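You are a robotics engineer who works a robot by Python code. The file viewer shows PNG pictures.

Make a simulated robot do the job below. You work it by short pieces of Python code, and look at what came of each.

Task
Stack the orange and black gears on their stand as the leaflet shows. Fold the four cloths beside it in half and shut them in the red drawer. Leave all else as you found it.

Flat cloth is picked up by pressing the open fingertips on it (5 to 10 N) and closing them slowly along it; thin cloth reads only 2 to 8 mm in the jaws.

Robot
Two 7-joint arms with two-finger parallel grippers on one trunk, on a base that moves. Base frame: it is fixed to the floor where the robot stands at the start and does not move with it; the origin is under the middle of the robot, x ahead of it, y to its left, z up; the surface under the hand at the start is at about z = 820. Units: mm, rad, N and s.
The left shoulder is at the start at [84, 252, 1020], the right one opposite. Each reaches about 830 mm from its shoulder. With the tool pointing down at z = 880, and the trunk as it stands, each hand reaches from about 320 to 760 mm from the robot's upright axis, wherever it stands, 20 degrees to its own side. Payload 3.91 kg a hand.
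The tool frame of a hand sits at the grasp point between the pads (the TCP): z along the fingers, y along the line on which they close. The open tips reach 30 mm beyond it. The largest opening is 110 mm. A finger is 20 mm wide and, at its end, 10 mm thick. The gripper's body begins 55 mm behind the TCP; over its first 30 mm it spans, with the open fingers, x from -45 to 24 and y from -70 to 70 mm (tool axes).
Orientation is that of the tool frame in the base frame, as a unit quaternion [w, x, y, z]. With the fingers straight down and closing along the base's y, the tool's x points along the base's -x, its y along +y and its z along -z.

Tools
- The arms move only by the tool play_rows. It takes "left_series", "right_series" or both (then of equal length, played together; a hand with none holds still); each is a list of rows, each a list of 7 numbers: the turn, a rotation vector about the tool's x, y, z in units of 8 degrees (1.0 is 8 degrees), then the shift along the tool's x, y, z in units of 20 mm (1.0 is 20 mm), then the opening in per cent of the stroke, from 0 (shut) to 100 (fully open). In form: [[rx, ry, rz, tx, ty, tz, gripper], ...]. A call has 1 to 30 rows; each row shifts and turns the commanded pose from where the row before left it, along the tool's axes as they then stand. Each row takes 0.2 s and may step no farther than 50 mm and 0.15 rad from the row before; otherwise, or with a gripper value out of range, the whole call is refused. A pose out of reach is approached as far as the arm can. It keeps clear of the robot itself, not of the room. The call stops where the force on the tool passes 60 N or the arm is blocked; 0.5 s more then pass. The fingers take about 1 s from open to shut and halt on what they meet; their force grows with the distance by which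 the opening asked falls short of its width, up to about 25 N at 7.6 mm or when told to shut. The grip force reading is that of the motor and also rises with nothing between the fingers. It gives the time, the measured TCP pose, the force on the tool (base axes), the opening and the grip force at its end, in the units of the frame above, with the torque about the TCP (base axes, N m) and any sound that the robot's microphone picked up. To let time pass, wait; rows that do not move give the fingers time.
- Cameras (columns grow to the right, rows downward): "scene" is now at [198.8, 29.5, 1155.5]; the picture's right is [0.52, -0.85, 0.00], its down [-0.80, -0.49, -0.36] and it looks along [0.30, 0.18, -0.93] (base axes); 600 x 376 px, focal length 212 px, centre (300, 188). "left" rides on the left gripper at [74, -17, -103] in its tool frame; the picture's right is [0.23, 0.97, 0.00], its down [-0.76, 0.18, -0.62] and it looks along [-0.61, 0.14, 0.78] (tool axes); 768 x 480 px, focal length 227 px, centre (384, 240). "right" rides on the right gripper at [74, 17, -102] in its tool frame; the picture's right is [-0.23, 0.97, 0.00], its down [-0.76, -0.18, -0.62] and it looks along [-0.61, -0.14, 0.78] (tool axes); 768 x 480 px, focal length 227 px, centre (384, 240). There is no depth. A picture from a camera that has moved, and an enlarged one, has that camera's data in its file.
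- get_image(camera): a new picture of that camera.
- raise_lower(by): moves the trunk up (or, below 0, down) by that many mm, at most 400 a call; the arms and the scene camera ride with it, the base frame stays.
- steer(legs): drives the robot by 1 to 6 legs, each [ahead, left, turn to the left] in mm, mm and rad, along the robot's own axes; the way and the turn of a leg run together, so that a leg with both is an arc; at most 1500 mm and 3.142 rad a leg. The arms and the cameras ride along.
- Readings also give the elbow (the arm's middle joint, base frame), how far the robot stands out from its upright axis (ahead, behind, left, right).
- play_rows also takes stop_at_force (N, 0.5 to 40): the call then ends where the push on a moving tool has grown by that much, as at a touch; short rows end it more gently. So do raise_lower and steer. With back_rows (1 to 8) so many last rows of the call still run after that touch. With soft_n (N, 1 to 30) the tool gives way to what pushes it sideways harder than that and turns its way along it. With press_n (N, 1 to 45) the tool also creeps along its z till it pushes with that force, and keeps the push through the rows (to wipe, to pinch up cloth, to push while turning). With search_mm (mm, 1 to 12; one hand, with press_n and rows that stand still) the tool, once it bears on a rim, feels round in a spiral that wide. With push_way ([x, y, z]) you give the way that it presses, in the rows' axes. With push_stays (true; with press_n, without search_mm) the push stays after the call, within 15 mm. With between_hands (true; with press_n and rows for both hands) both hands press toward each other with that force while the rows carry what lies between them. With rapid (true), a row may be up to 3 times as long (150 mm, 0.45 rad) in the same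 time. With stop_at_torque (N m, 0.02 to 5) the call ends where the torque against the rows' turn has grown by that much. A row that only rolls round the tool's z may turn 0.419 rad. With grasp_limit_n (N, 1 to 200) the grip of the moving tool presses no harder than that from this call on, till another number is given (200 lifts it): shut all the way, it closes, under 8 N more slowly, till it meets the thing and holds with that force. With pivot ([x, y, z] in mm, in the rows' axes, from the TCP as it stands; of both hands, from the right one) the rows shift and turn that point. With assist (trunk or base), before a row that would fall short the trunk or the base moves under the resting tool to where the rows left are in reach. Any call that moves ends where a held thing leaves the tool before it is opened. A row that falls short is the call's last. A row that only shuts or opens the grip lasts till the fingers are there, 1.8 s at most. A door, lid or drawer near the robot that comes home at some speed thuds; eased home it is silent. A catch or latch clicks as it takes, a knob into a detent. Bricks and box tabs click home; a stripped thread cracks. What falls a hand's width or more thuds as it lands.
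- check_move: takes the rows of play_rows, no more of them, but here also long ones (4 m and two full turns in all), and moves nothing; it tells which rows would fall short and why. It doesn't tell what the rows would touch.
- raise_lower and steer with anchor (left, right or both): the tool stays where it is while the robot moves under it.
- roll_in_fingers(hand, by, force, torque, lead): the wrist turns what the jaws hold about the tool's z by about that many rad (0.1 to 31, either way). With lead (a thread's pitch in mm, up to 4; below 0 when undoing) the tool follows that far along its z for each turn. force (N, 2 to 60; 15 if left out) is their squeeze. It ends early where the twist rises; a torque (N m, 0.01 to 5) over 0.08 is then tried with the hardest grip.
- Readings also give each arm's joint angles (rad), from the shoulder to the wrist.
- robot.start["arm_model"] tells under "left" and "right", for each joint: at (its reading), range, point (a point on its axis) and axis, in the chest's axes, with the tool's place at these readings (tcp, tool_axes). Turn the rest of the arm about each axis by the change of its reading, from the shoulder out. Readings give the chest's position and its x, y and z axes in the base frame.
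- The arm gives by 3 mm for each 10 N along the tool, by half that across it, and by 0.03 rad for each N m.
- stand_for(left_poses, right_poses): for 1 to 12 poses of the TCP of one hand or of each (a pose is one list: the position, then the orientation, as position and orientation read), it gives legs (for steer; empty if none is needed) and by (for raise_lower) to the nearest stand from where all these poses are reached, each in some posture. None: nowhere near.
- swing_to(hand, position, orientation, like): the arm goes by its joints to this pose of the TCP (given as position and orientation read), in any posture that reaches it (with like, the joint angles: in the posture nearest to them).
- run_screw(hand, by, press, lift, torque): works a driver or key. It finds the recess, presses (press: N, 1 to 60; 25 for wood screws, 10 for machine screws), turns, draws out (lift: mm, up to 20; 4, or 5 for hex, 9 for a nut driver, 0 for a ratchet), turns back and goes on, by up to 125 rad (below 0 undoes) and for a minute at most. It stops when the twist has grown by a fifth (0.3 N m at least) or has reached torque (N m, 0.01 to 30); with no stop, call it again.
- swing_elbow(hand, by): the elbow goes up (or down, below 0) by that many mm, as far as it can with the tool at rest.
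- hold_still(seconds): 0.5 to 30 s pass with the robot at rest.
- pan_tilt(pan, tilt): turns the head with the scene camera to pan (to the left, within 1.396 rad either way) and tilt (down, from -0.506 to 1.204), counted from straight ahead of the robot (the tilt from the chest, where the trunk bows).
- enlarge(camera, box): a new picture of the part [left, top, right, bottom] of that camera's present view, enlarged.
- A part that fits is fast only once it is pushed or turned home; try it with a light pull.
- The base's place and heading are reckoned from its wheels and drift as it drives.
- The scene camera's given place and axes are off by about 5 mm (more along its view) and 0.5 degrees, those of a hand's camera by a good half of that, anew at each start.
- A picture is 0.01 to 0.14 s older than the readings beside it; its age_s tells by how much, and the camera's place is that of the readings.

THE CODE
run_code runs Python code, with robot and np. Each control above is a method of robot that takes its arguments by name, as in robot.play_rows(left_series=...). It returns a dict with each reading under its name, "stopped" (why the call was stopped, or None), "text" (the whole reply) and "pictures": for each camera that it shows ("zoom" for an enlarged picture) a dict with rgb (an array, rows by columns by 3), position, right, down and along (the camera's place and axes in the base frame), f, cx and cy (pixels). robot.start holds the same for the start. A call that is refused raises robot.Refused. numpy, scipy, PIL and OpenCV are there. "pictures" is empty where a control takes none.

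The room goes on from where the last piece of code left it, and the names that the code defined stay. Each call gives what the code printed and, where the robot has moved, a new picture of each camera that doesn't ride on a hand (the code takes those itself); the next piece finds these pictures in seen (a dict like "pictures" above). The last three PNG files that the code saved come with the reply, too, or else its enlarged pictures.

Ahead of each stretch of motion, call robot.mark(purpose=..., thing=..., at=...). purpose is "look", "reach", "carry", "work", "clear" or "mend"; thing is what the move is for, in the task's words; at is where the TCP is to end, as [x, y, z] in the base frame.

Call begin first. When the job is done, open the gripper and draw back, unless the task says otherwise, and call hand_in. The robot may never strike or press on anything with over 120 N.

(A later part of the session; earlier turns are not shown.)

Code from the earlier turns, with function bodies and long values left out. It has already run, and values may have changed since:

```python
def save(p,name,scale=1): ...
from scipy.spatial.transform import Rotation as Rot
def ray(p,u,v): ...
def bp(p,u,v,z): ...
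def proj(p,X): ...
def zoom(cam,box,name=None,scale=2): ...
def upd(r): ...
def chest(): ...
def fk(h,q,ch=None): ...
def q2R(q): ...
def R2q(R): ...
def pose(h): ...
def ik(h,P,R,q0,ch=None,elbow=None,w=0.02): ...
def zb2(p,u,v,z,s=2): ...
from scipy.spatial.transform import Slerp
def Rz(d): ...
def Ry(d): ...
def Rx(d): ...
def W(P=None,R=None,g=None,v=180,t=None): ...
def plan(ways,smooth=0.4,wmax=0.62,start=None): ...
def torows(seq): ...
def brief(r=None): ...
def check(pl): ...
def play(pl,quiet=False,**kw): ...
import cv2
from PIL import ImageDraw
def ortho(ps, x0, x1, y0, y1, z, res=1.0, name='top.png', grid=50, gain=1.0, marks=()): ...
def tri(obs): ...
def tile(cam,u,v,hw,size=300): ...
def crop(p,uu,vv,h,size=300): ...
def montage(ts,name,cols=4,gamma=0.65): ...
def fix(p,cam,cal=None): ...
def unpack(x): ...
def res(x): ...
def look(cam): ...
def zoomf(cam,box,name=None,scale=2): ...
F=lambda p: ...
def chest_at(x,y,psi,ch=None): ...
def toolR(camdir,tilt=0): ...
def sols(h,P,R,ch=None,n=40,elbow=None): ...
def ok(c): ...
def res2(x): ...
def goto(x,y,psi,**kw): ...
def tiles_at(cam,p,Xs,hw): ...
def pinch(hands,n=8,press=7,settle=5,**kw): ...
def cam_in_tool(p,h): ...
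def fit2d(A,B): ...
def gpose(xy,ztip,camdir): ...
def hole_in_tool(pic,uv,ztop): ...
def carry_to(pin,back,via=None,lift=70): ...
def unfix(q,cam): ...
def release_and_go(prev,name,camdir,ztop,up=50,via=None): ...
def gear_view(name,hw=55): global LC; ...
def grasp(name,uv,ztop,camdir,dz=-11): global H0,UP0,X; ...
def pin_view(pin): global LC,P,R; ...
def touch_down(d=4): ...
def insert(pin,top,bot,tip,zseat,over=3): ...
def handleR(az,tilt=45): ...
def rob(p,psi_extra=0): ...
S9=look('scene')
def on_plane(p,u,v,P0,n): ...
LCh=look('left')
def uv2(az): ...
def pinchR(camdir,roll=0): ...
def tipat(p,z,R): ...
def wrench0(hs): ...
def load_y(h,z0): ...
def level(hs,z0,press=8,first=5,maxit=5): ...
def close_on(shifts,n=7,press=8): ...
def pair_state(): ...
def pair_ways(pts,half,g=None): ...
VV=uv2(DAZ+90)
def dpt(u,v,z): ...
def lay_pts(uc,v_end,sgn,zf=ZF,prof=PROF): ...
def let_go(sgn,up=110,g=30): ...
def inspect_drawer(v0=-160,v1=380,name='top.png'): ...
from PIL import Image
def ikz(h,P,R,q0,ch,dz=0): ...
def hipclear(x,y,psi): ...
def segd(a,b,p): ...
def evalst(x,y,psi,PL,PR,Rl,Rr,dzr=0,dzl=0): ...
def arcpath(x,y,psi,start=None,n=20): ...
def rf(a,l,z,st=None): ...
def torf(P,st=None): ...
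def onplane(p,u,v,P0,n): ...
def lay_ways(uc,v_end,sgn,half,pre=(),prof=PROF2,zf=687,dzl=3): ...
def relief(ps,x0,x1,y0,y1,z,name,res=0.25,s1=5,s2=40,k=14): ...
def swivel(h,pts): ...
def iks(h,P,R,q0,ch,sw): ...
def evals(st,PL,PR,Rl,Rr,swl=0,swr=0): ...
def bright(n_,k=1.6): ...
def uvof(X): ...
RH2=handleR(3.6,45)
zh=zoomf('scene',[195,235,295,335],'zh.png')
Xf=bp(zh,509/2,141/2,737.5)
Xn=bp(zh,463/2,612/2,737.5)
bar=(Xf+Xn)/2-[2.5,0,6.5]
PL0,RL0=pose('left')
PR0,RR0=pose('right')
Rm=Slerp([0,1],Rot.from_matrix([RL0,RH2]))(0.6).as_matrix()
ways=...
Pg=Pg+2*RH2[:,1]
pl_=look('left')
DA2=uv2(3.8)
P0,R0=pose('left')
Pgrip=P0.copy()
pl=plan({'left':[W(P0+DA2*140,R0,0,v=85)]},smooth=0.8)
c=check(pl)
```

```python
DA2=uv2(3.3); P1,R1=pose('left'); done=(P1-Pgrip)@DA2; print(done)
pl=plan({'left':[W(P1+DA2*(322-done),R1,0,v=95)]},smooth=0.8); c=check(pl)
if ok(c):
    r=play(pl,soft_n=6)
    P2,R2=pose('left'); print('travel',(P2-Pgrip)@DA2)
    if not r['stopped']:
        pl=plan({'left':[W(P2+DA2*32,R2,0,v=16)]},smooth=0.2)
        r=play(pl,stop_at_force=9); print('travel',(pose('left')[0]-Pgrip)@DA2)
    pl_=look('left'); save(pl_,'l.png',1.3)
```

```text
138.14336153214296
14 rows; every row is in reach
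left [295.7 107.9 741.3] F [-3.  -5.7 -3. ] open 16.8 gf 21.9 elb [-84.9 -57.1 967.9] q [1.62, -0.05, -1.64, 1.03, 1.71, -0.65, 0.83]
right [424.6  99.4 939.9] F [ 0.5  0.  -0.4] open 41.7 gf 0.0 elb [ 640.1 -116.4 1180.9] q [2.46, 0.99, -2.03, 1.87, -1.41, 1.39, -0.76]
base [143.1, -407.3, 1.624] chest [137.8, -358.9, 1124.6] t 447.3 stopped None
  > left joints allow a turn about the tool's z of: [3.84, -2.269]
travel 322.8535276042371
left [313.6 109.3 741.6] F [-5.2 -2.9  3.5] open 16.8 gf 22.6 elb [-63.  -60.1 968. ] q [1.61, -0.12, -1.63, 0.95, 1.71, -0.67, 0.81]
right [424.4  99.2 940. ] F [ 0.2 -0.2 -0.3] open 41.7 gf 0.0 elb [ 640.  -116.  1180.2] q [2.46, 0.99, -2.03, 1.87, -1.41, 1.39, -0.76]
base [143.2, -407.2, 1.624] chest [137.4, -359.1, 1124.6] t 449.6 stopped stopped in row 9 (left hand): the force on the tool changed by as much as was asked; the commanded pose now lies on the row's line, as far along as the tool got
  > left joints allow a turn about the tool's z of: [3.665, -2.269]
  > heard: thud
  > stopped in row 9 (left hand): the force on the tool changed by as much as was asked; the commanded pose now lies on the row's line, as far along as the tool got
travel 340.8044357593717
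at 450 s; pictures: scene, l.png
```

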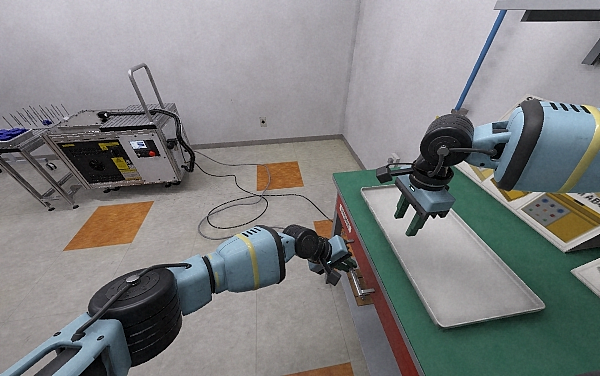

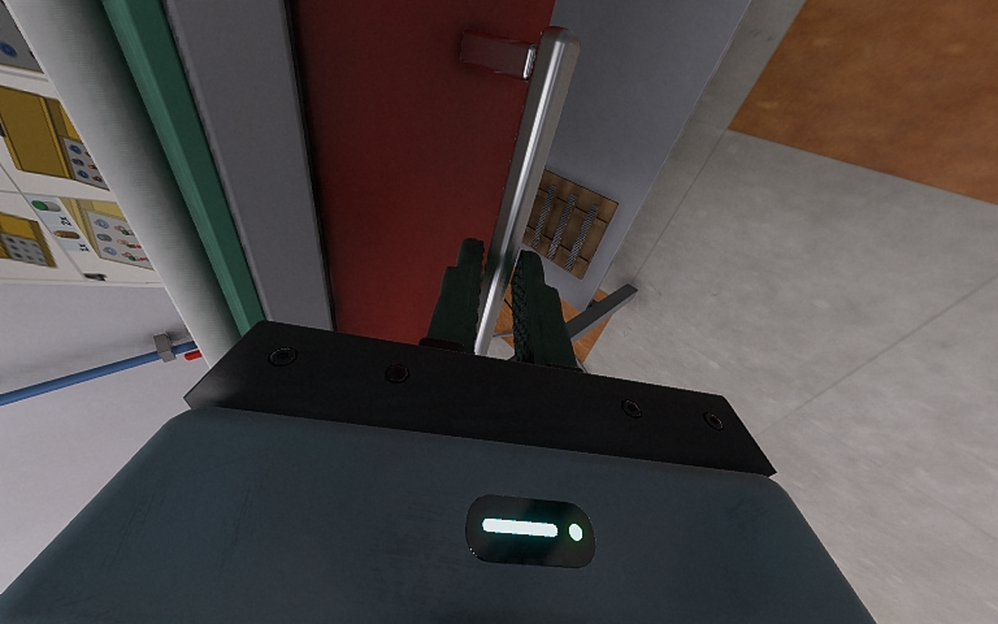

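```python
P3,R3=pose('left')
robot.mark(purpose='clear',thing='red drawer',at=[float(x) for x in P3-150*R3[:,2]+[-40,0,0]])
pl=plan({'left':[W(P3-1*R3[:,2],R3,30,t=0.7),W(P3-45*R3[:,2],R3,34,v=80),W(P3-150*R3[:,2]+[-40,0,0],R3,70,v=170)],
         'right':[W(t=0.7),W(t=0.3),W(g=70)]},smooth=0.3); c=check(pl)
if ok(c):
    r=play(pl)
    S=look('scene'); z1=zoomf('scene',[300,170,460,376],'z1.png'); bright('z1.png',1.3)
    pl_=look('left'); im=Image.fromarray(pl_['rgb']).resize((1152,720)); d=ImageDraw.Draw(im)
    barS=P3+15*R3[:,2]
    for t in np.linspace(-85,85,9):
        u,v=proj(pl_,[barS+VV*t])[0]*1.5; d.ellipse([u-2,v-2,u+2,v+2],fill=(0,255,0))
    im.save('l.png')
```

```text
12 rows; every row is in reach
left [169.2 105.  848.8] F [ 0.3 -0.1  0. ] open 78.1 gf 0.0 elb [-226.9  -54.  1028.1] q [1.79, 0.38, -1.58, 1.56, 1.71, -0.77, 1.0]
right [424.6  99.6 939.7] F [ 0.  -0.1 -0.6] open 77.6 gf 0.1 elb [ 640.  -116.9 1180.9] q [2.45, 0.99, -2.03, 1.87, -1.41, 1.38, -0.76]
base [143.1, -407.3, 1.624] chest [137.9, -359.0, 1125.6] t 453.1 stopped None
  > left joints allow a turn about the tool's z of: [4.014, -2.618]
  > right joints allow a turn about the tool's z of: [3.84, -2.269]
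at 453 s; pictures: scene, z1.png, l.png
```

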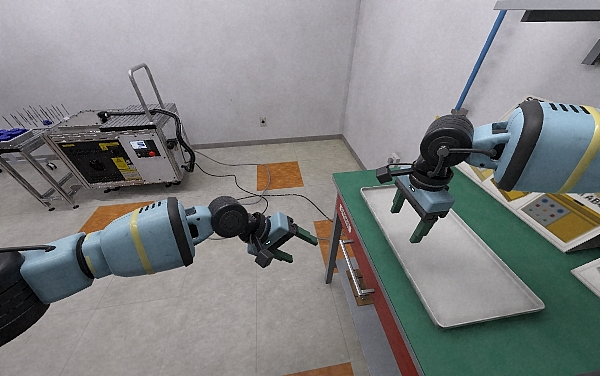

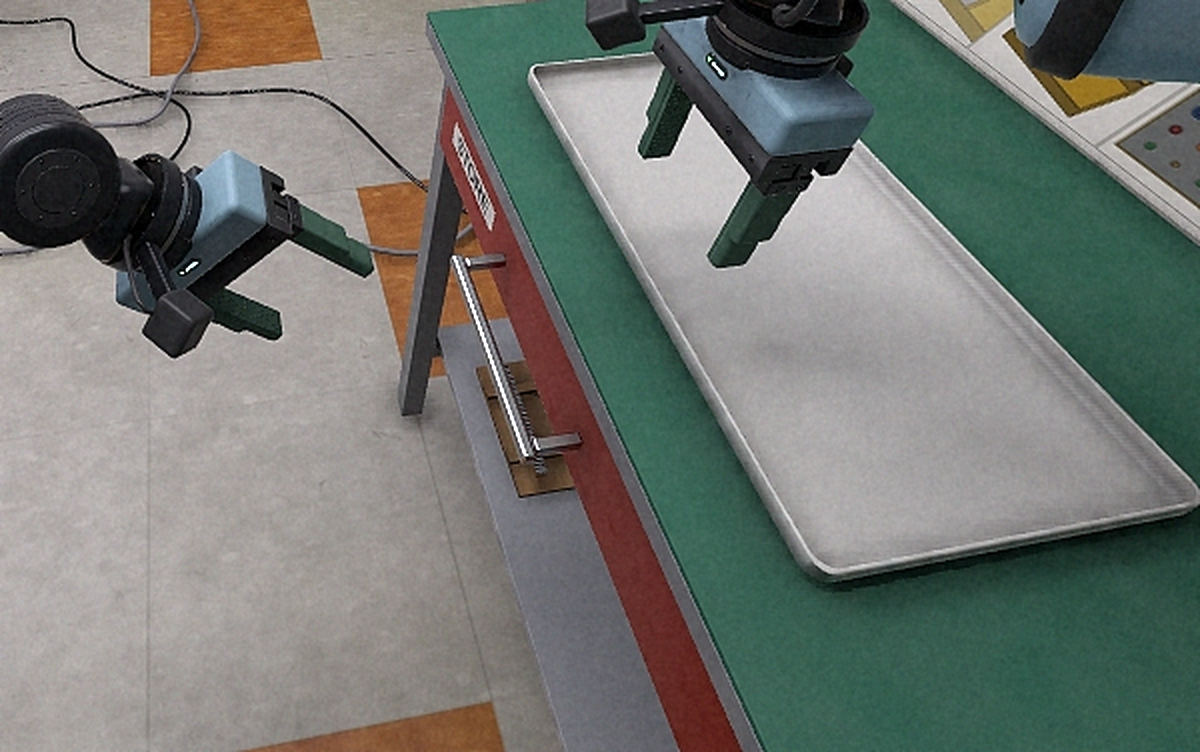

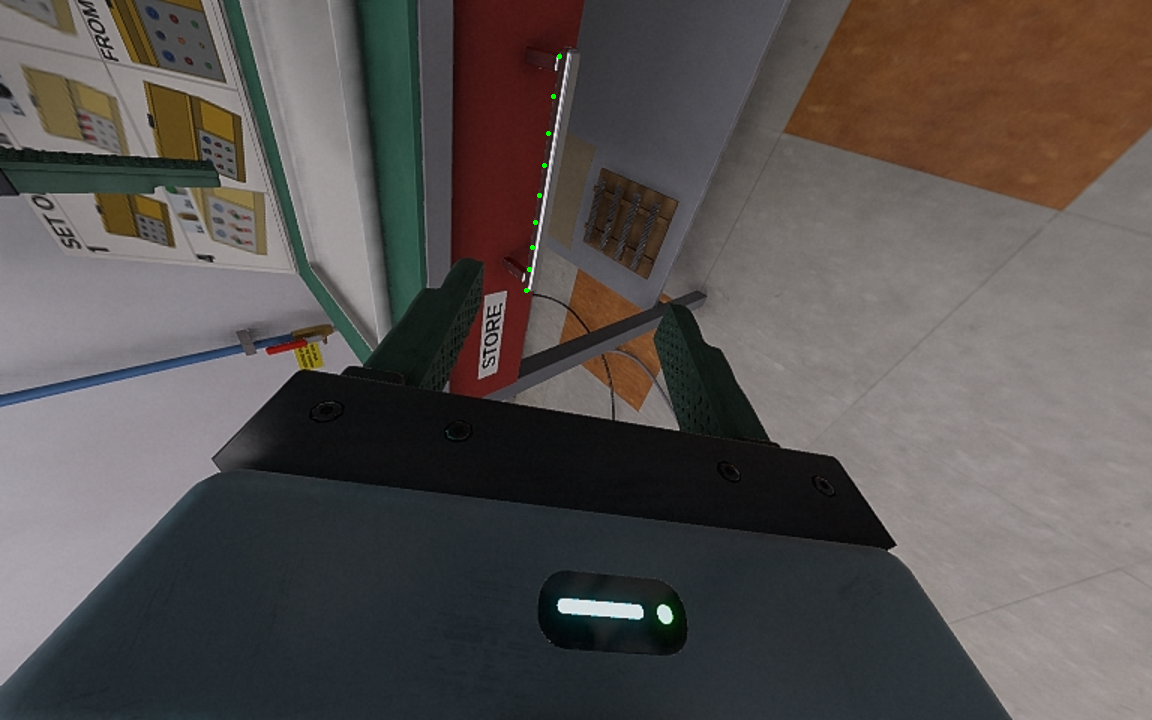

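```python
zh2=zoomf('scene',[325,225,405,310],'zh.png'); bright('zh.png',1.3)
exp=[Xf+DA2*340.4,Xn+DA2*340.4]; print('expected ends',proj(zh2,exp)*2)
im=Image.open('zh.png'); d=ImageDraw.Draw(im)
for u,v in proj(zh2,exp)*2: d.ellipse([u-3,v-3,u+3,v+3],fill=(0,255,0))
im.save('zh.png')
zl=zoomf('left',[260,0,440,280],'zl.png'); bright('zl.png',1.6)
```

```text
expected ends [[398.7 131. ]
 [578.6 615.7]]
at 453 s; pictures: zh.png, zl.png
```

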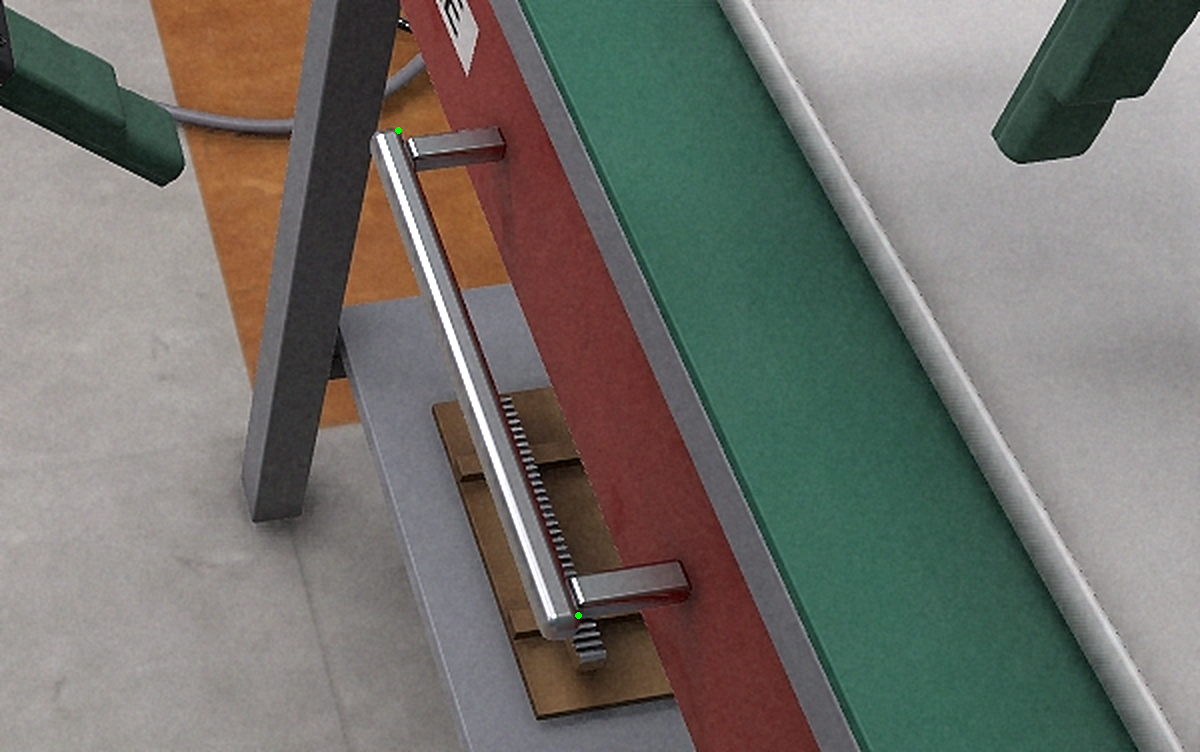

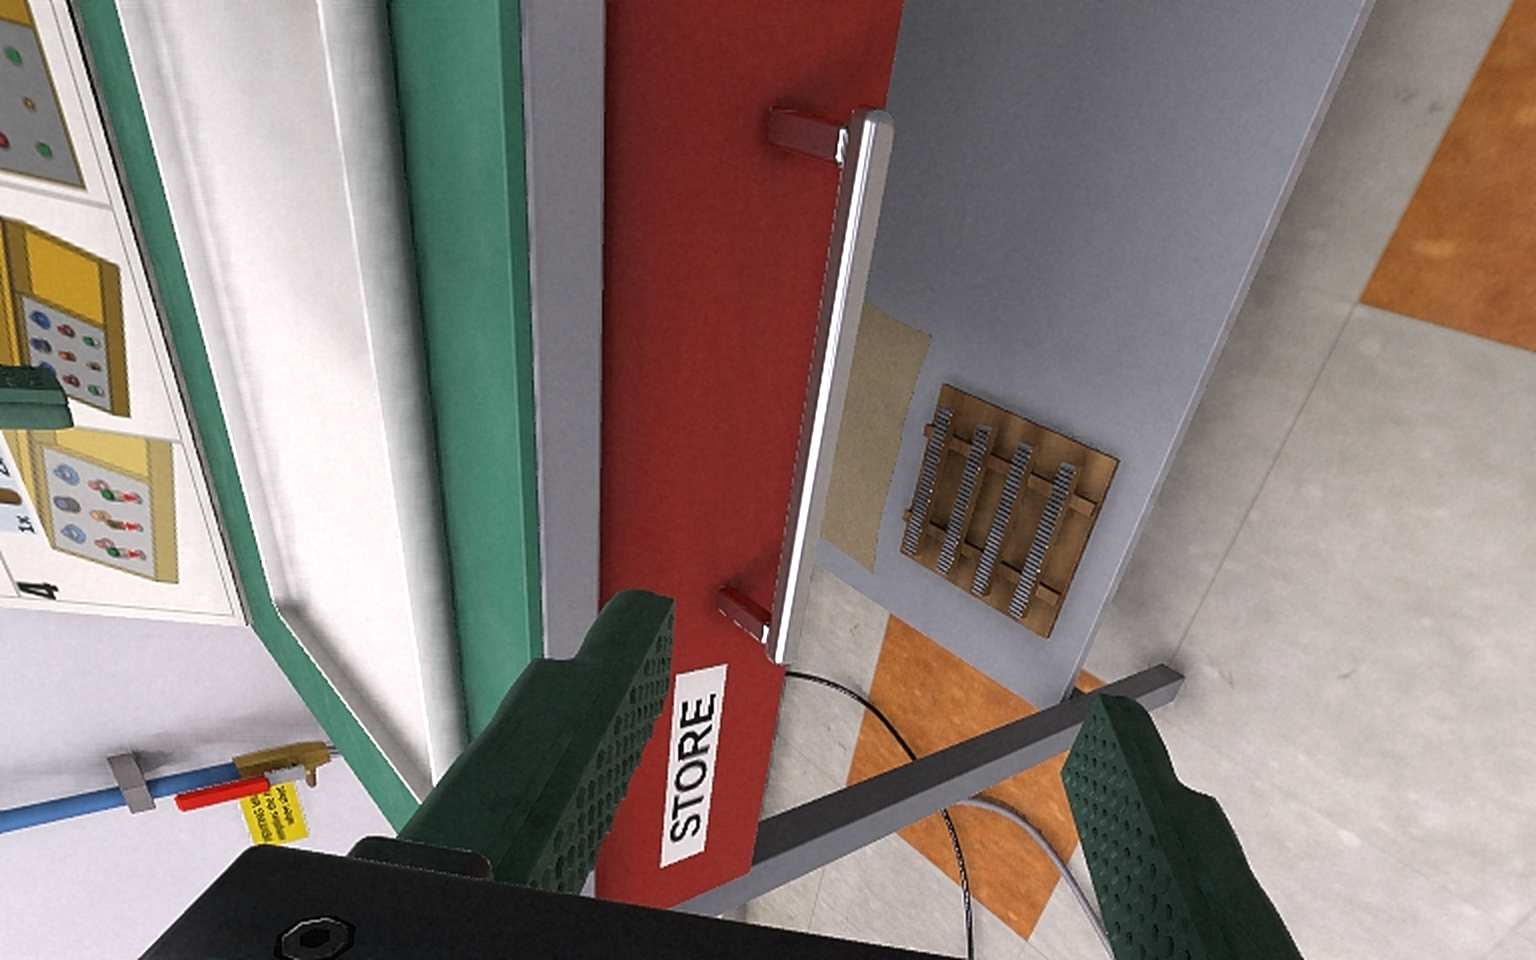

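```python
S0=fix(robot.start['pictures']['scene'],'scene'); print(S0['position'],S['position'])
save(S0,'s0.png',2)
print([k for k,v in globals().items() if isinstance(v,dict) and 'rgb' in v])
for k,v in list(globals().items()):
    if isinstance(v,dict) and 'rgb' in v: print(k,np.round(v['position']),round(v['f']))
```

```text
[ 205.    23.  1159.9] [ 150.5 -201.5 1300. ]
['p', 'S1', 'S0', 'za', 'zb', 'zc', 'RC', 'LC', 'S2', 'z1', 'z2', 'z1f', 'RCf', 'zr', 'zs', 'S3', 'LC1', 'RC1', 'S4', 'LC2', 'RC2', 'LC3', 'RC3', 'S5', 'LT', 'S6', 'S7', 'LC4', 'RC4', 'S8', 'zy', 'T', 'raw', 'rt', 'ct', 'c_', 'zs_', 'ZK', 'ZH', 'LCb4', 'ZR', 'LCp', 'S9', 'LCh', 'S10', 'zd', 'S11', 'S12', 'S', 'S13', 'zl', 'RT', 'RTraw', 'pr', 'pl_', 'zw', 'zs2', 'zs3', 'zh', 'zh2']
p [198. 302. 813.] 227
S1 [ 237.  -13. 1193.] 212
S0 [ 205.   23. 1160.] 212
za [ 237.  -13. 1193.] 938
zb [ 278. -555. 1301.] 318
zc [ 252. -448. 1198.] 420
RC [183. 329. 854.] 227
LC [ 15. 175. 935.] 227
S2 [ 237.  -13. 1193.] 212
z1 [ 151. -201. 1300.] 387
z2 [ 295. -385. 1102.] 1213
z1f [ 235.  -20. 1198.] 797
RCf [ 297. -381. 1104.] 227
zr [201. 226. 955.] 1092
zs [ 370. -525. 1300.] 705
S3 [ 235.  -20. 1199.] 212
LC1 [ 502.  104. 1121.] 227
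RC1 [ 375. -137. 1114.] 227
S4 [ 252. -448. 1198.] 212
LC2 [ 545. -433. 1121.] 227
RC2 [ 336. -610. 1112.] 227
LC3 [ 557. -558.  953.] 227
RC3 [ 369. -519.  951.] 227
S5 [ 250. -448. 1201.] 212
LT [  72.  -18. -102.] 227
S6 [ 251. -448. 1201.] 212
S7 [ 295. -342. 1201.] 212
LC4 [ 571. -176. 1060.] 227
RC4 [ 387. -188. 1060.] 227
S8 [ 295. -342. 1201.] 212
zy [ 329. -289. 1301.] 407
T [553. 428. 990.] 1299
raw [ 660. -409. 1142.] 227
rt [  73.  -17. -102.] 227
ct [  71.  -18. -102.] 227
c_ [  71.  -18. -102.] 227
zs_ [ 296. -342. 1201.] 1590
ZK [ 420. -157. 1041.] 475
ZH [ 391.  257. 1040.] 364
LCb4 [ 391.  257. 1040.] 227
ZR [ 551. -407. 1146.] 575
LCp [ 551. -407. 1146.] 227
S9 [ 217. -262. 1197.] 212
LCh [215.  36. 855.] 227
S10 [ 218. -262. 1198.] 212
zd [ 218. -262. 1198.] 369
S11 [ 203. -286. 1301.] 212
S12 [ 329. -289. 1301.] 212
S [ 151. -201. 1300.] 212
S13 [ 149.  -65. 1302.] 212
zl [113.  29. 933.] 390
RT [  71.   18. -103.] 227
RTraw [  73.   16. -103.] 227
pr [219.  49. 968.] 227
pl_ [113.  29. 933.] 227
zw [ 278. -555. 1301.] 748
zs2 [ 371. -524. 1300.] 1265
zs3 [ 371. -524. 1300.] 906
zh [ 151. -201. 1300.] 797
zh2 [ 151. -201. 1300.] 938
at 453 s; pictures: s0.png
```

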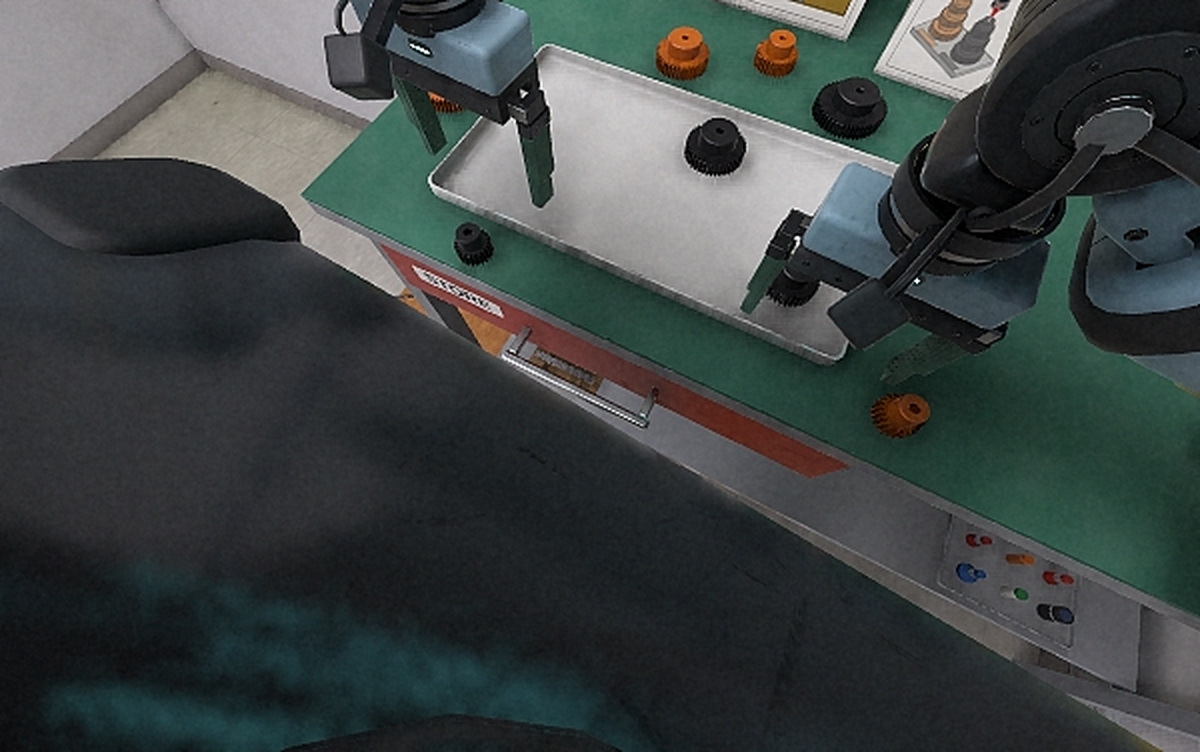

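```python
def fan(p,vdir,th0,th1,vs,dist=None,n=700):
    # rows: places along the edge; columns: angle from straight down toward +u
    U=np.array([vdir[1],-vdir[0],0]); th=np.radians(np.linspace(th0,th1,n)); c=p['position']; rows=[]
    for v in vs:
        dd=dist; Pts=c+dd*(np.outer(np.sin(th),U)+np.outer(-np.cos(th),[0,0,1]))+vdir*(v-c@vdir)
        rows.append(proj(p,Pts))
    uv=(np.array(rows)-0.5).astype(np.float32)
    return cv2.remap(p['rgb'],uv[...,0],uv[...,1],cv2.INTER_CUBIC)
vd=uv2(93.6)
def strip(p,th0,th1,dist,label):
    im=fan(p,vd,th0,th1,np.linspace(150,20,110),dist,n=1200); im=Image.fromarray(np.clip(im*1.5,0,255).astype(np.uint8)); d=ImageDraw.Draw(im)
    for t in range(int(np.ceil(th0)),int(th1)+1):
        x=(t-th0)/(th1-th0)*1199
        if (th1-th0)<30 or t%5==0: d.line([(x,0),(x,12)],fill=(255,255,0)); d.text((x+2,10),str(t),fill=(255,255,0))
    d.text((4,95),label+' cam u,z = %.1f %.1f'%(p['position']@np.array([vd[1],-vd[0],0]),p['position'][2]),fill=(0,255,255)); return np.array(im)
zl2=zoomf('left',[280,20,420,200]); 
Image.fromarray(np.vstack([strip(LCh,25,85,170,'left then'),strip(pl_,30,75,280,'left now'),strip(S9,8,24,470,'scene then'),strip(S0,10,26,430,'scene start'),strip(zh2,14,28,570,'scene now')])).save('m.png')
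save(LCh,'l.png',1.3)
```

```text
at 453 s; pictures: m.png, l.png
```

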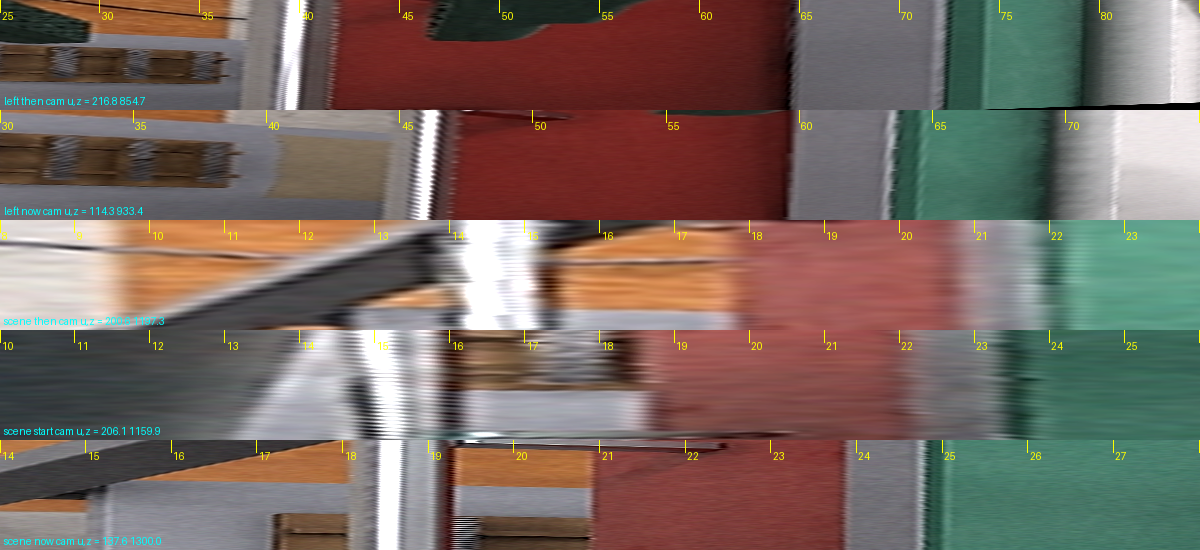

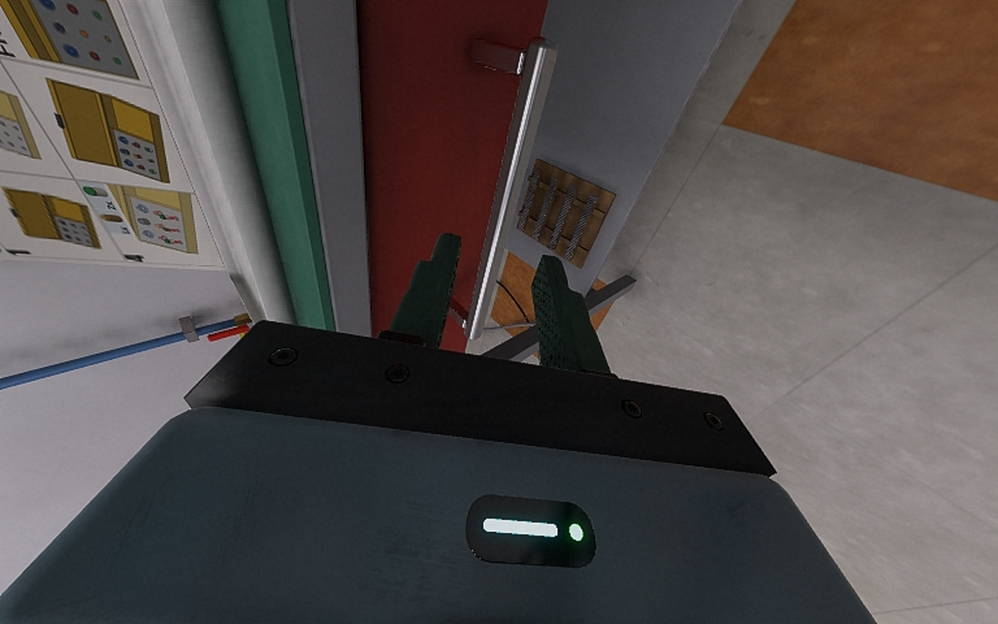

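```python
robot.mark(purpose='look',thing='gears on their stand',at=[float(x) for x in pose('right')[0]])
r=upd(robot.pan_tilt(pan=-1.39,tilt=0.62))
S=look('scene'); save(S,'s.png',2)
a=proj(S,[[540,-430,820],[640,-450,960],[640,-450,820],[540,-430,960]]); print(a)
cx,cy=a.mean(0); box=[int(max(0,cx-70)),int(max(0,cy-55)),int(min(600,cx+70)),int(min(376,cy+55))]
zs=zoomf('scene',box,'z.png'); bright('z.png',1.5)
```

```text
[[395.4 288.6]
 [415.  218.4]
 [398.9 255.9]
 [413.8 250.8]]
at 455 s; pictures: scene, s.png, z.png
```

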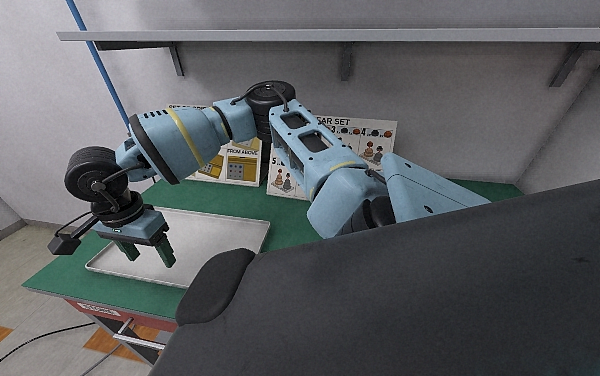

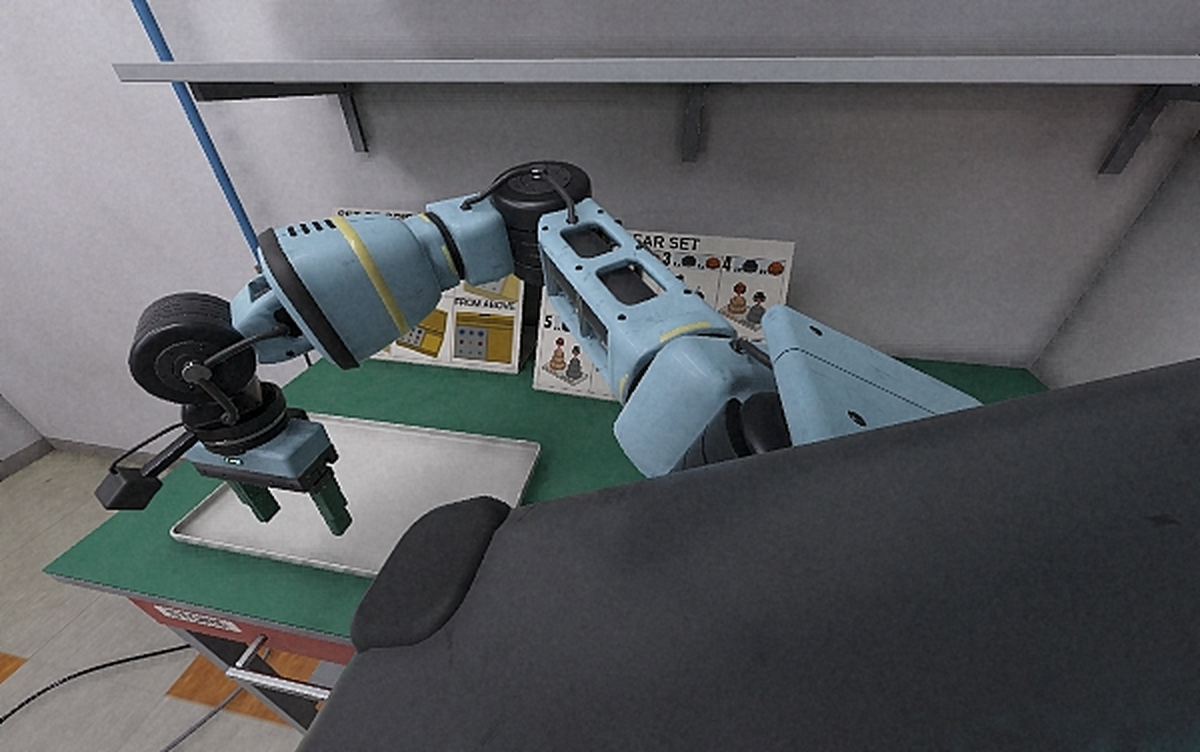

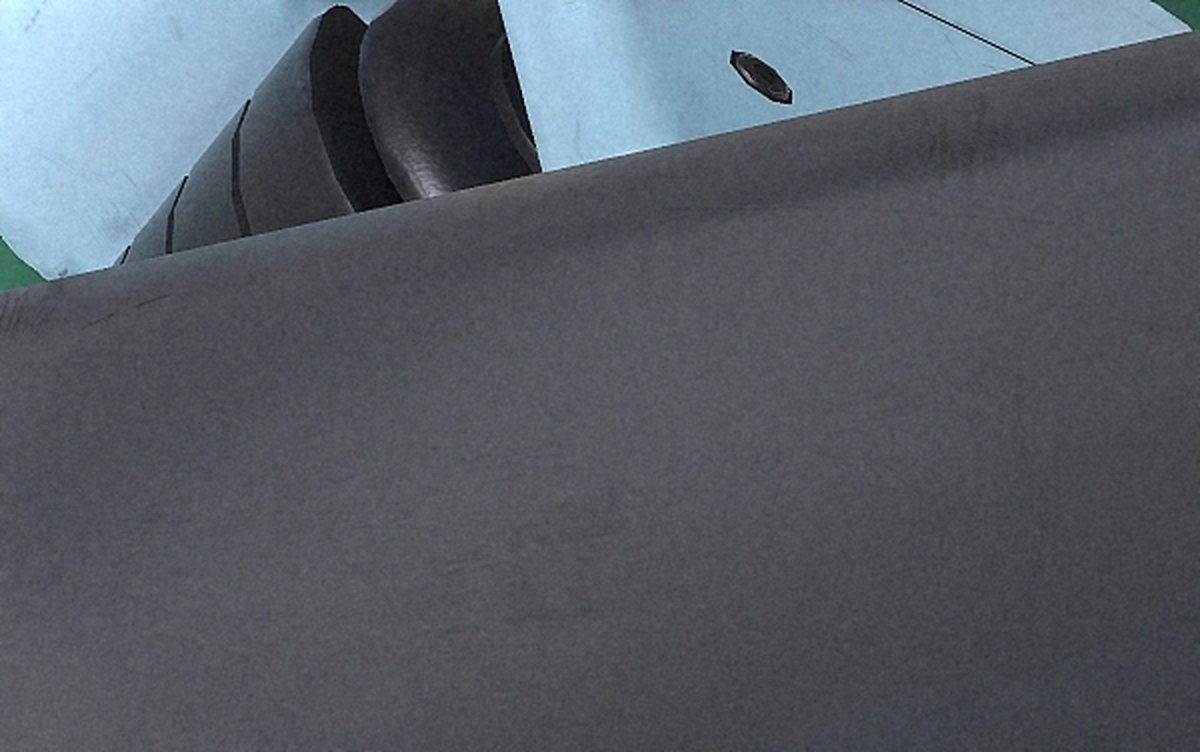

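```python
pr=look('right'); save(pr,'r.png',1.5); print(proj(pr,[[540,-430,820],[640,-450,960],[640,-450,820],[540,-430,960]]))
zr=zoomf('right',[0,300,160,480],'zr.png'); bright('zr.png',1.5)
```

```text
[[  47.9  290.6]
 [  -5.9  426.1]
 [  98.5  327.2]
 [-108.5  399.4]]
at 455 s; pictures: r.png, zr.png
```

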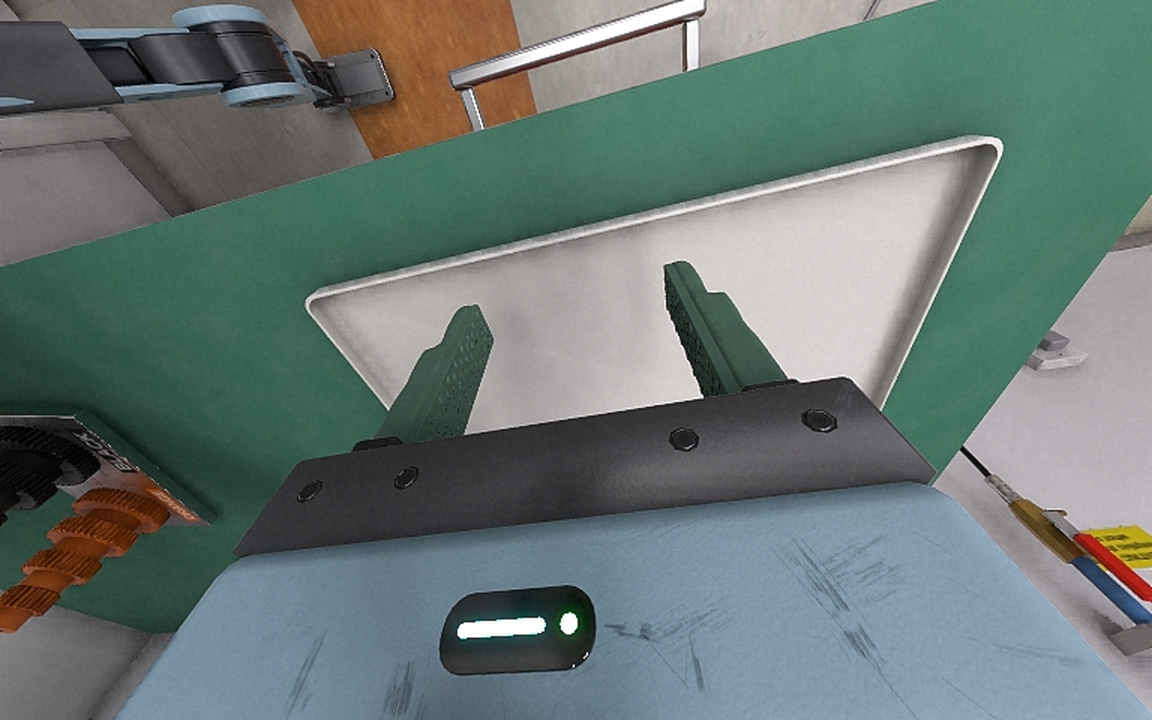

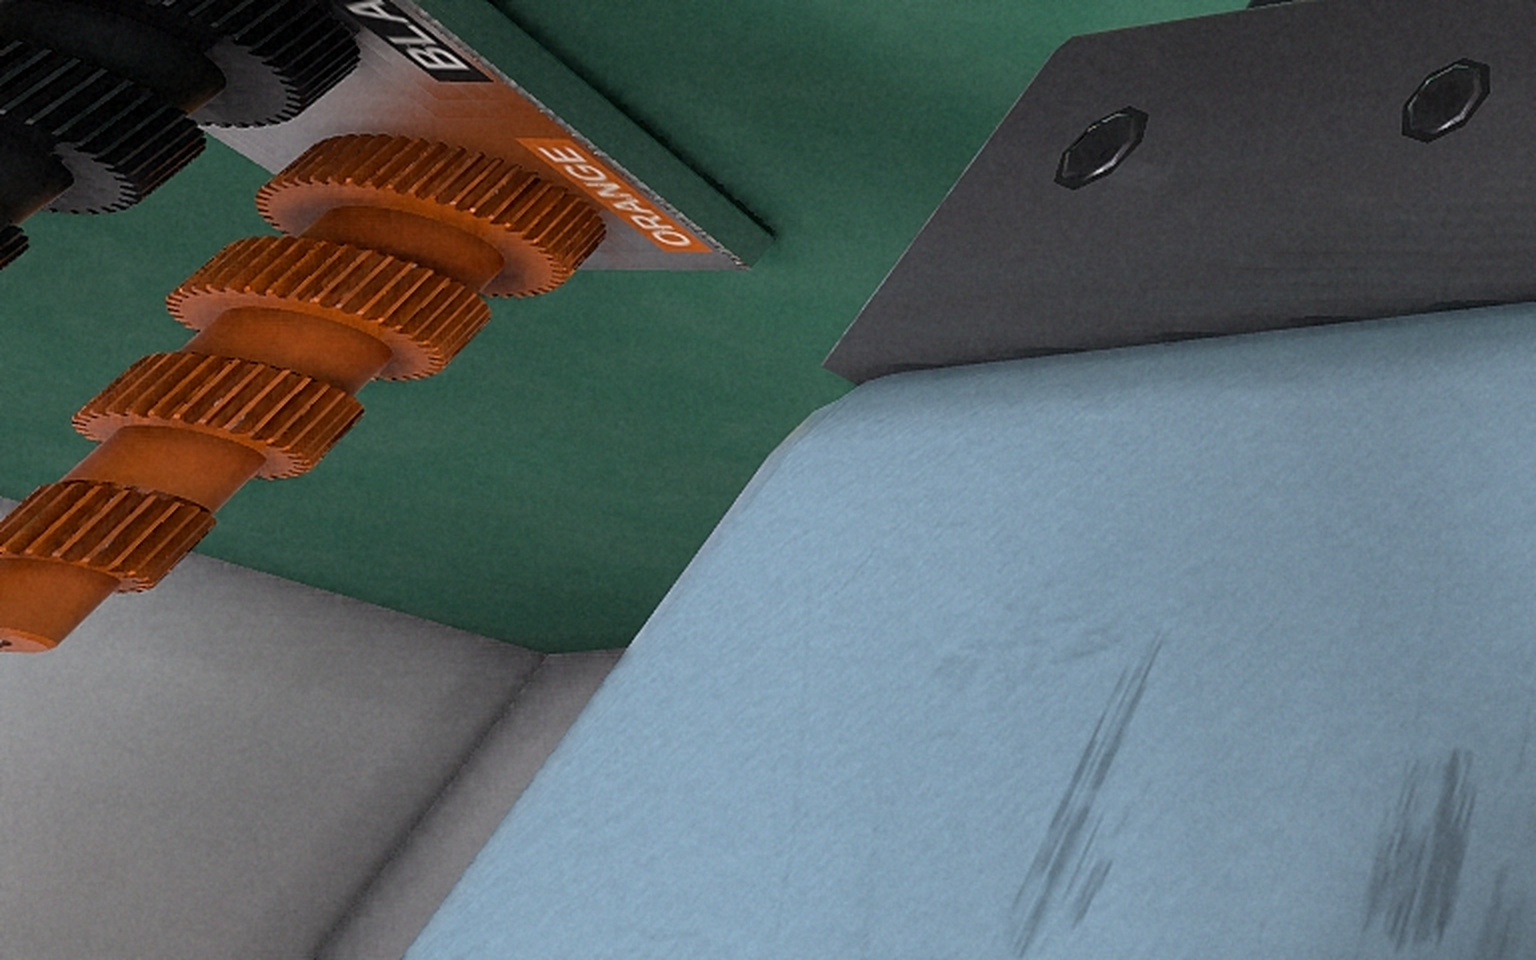

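```python
Xc=bp(zl,890/2,430/2,170); print(Xc.round())
tiles=[]
for k,v in list(globals().items()):
    if isinstance(v,dict) and 'rgb' in v and 'position' in v and 'along' in v:
        c=np.array(v['position']); 
        if (Xc-c)@np.array(v['along'])<=0: continue
        u,w=proj(v,[Xc])[0]; H,Wd=v['rgb'].shape[:2]
        if not(0<=u<Wd and 0<=w<H): continue
        t=(c[2]-672)/(c[2]-170); xcross=c[0]+(Xc[0]-c[0])*t; t2=(c[2]-790)/(c[2]-170); xtab=c[0]+(Xc[0]-c[0])*t2
        print(k,c.round(),(round(u),round(w)),'x at drawer bottom',round(xcross),'at table',round(xtab))
zt=zoomf('left',[360,70,420,180],'z.png'); bright('z.png',1.5)
```

```text
[769. 260. 170.]
p [198. 302. 813.] (387, 206) x at drawer bottom 323 at table 219
S1 [ 237.  -13. 1193.] (228, 284) x at drawer bottom 508 at table 446
S0 [ 205.   23. 1160.] (317, 149) x at drawer bottom 483 at table 416
RC [183. 329. 854.] (385, 245) x at drawer bottom 338 at table 237
LC [ 15. 175. 935.] (354, 263) x at drawer bottom 274 at table 158
S2 [ 237.  -13. 1193.] (228, 284) x at drawer bottom 508 at table 446
z1 [ 151. -201. 1300.] (352, 216) x at drawer bottom 494 at table 429
RCf [ 297. -381. 1104.] (562, 157) x at drawer bottom 515 at table 455
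S3 [ 235.  -20. 1199.] (227, 286) x at drawer bottom 508 at table 447
LC1 [ 502.  104. 1121.] (378, 153) x at drawer bottom 628 at table 594
RC1 [ 375. -137. 1114.] (459, 184) x at drawer bottom 559 at table 510
LC2 [ 545. -433. 1121.] (533, 169) x at drawer bottom 651 at table 623
RC2 [ 336. -610. 1112.] (635, 125) x at drawer bottom 538 at table 484
LC3 [ 557. -558.  953.] (582, 196) x at drawer bottom 633 at table 601
RC3 [ 369. -519.  951.] (647, 138) x at drawer bottom 511 at table 451
S7 [ 295. -342. 1201.] (152, 310) x at drawer bottom 538 at table 484
LC4 [ 571. -176. 1060.] (466, 171) x at drawer bottom 657 at table 631
RC4 [ 387. -188. 1060.] (500, 170) x at drawer bottom 553 at table 503
S8 [ 295. -342. 1201.] (152, 310) x at drawer bottom 538 at table 484
zy [ 329. -289. 1301.] (254, 151) x at drawer bottom 573 at table 527
raw [ 660. -409. 1142.] (339, 325) x at drawer bottom 712 at table 699
LCb4 [ 391.  257. 1040.] (302, 78) x at drawer bottom 551 at table 500
LCp [ 551. -407. 1146.] (317, 328) x at drawer bottom 657 at table 631
S9 [ 217. -262. 1197.] (315, 239) x at drawer bottom 499 at table 436
LCh [215.  36. 855.] (394, 131) x at drawer bottom 363 at table 267
S10 [ 218. -262. 1198.] (315, 239) x at drawer bottom 500 at table 436
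zd [ 218. -262. 1198.] (500, 138) x at drawer bottom 500 at table 436
S11 [ 203. -286. 1301.] (313, 246) x at drawer bottom 517 at table 458
S12 [ 329. -289. 1301.] (276, 259) x at drawer bottom 573 at table 527
S [ 223. -275. 1307.] (231, 284) x at drawer bottom 528 at table 471
S13 [ 149.  -65. 1302.] (425, 320) x at drawer bottom 494 at table 429
zl [113.  29. 933.] (445, 215) x at drawer bottom 337 at table 236
pr [ 351.  114. 1043.] (435, 180) x at drawer bottom 528 at table 472
pl_ [113.  29. 933.] (386, 125) x at drawer bottom 337 at table 236
zh2 [ 151. -201. 1300.] (492, 281) x at drawer bottom 494 at table 429
zl2 [113.  29. 933.] (479, 281) x at drawer bottom 337 at table 236
at 455 s; pictures: z.png
```

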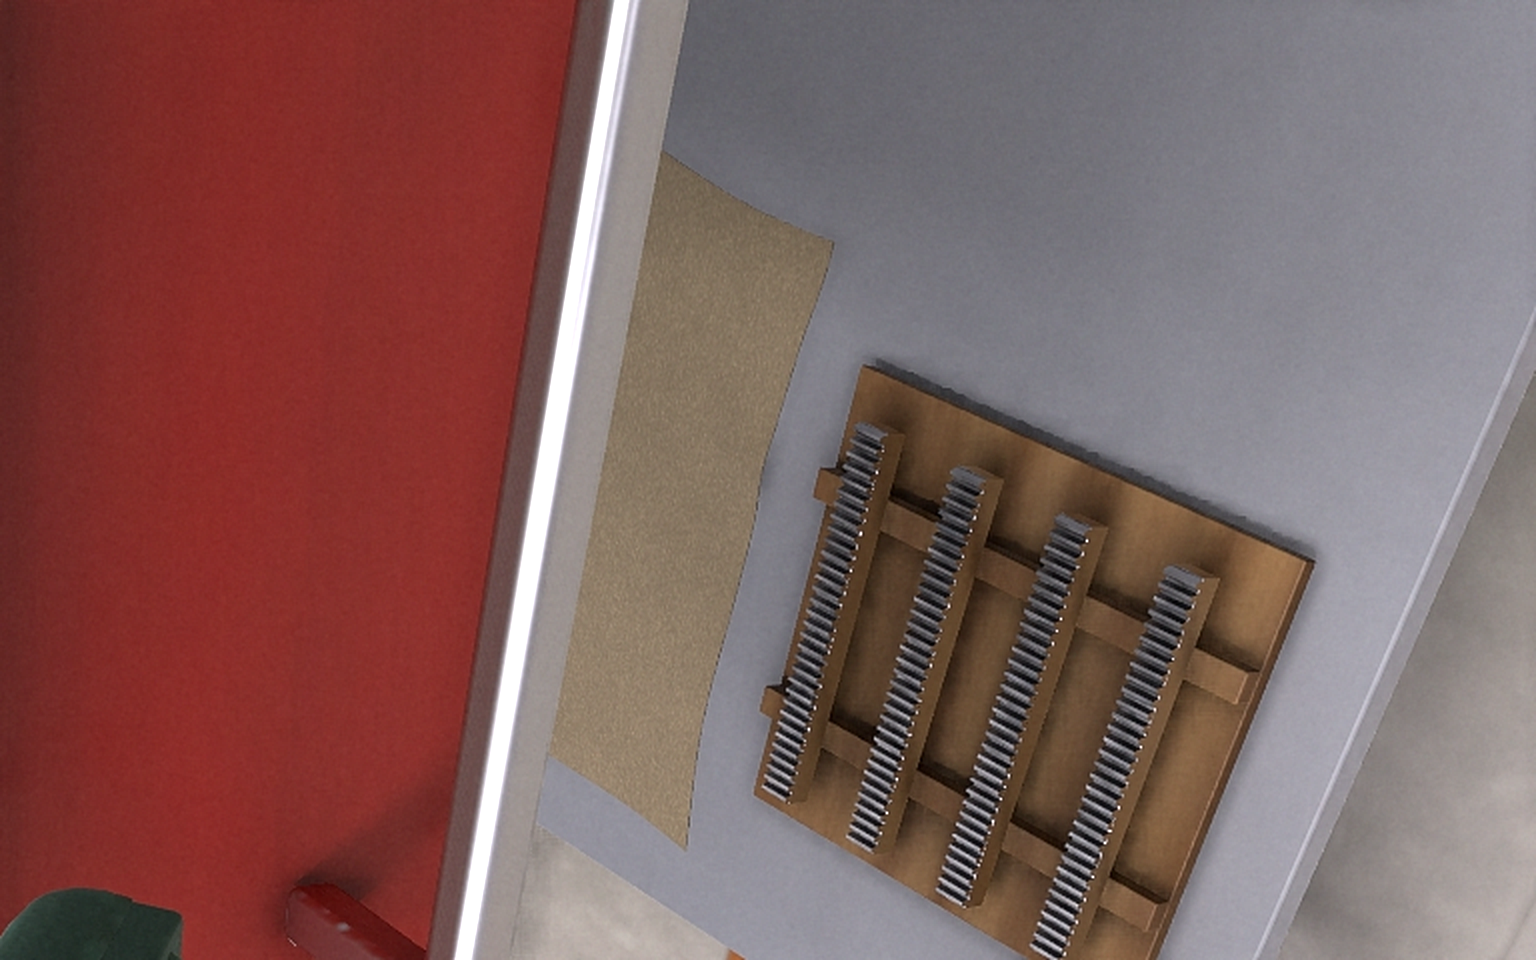

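Request:
hand_in()

```text
Handed in.
```

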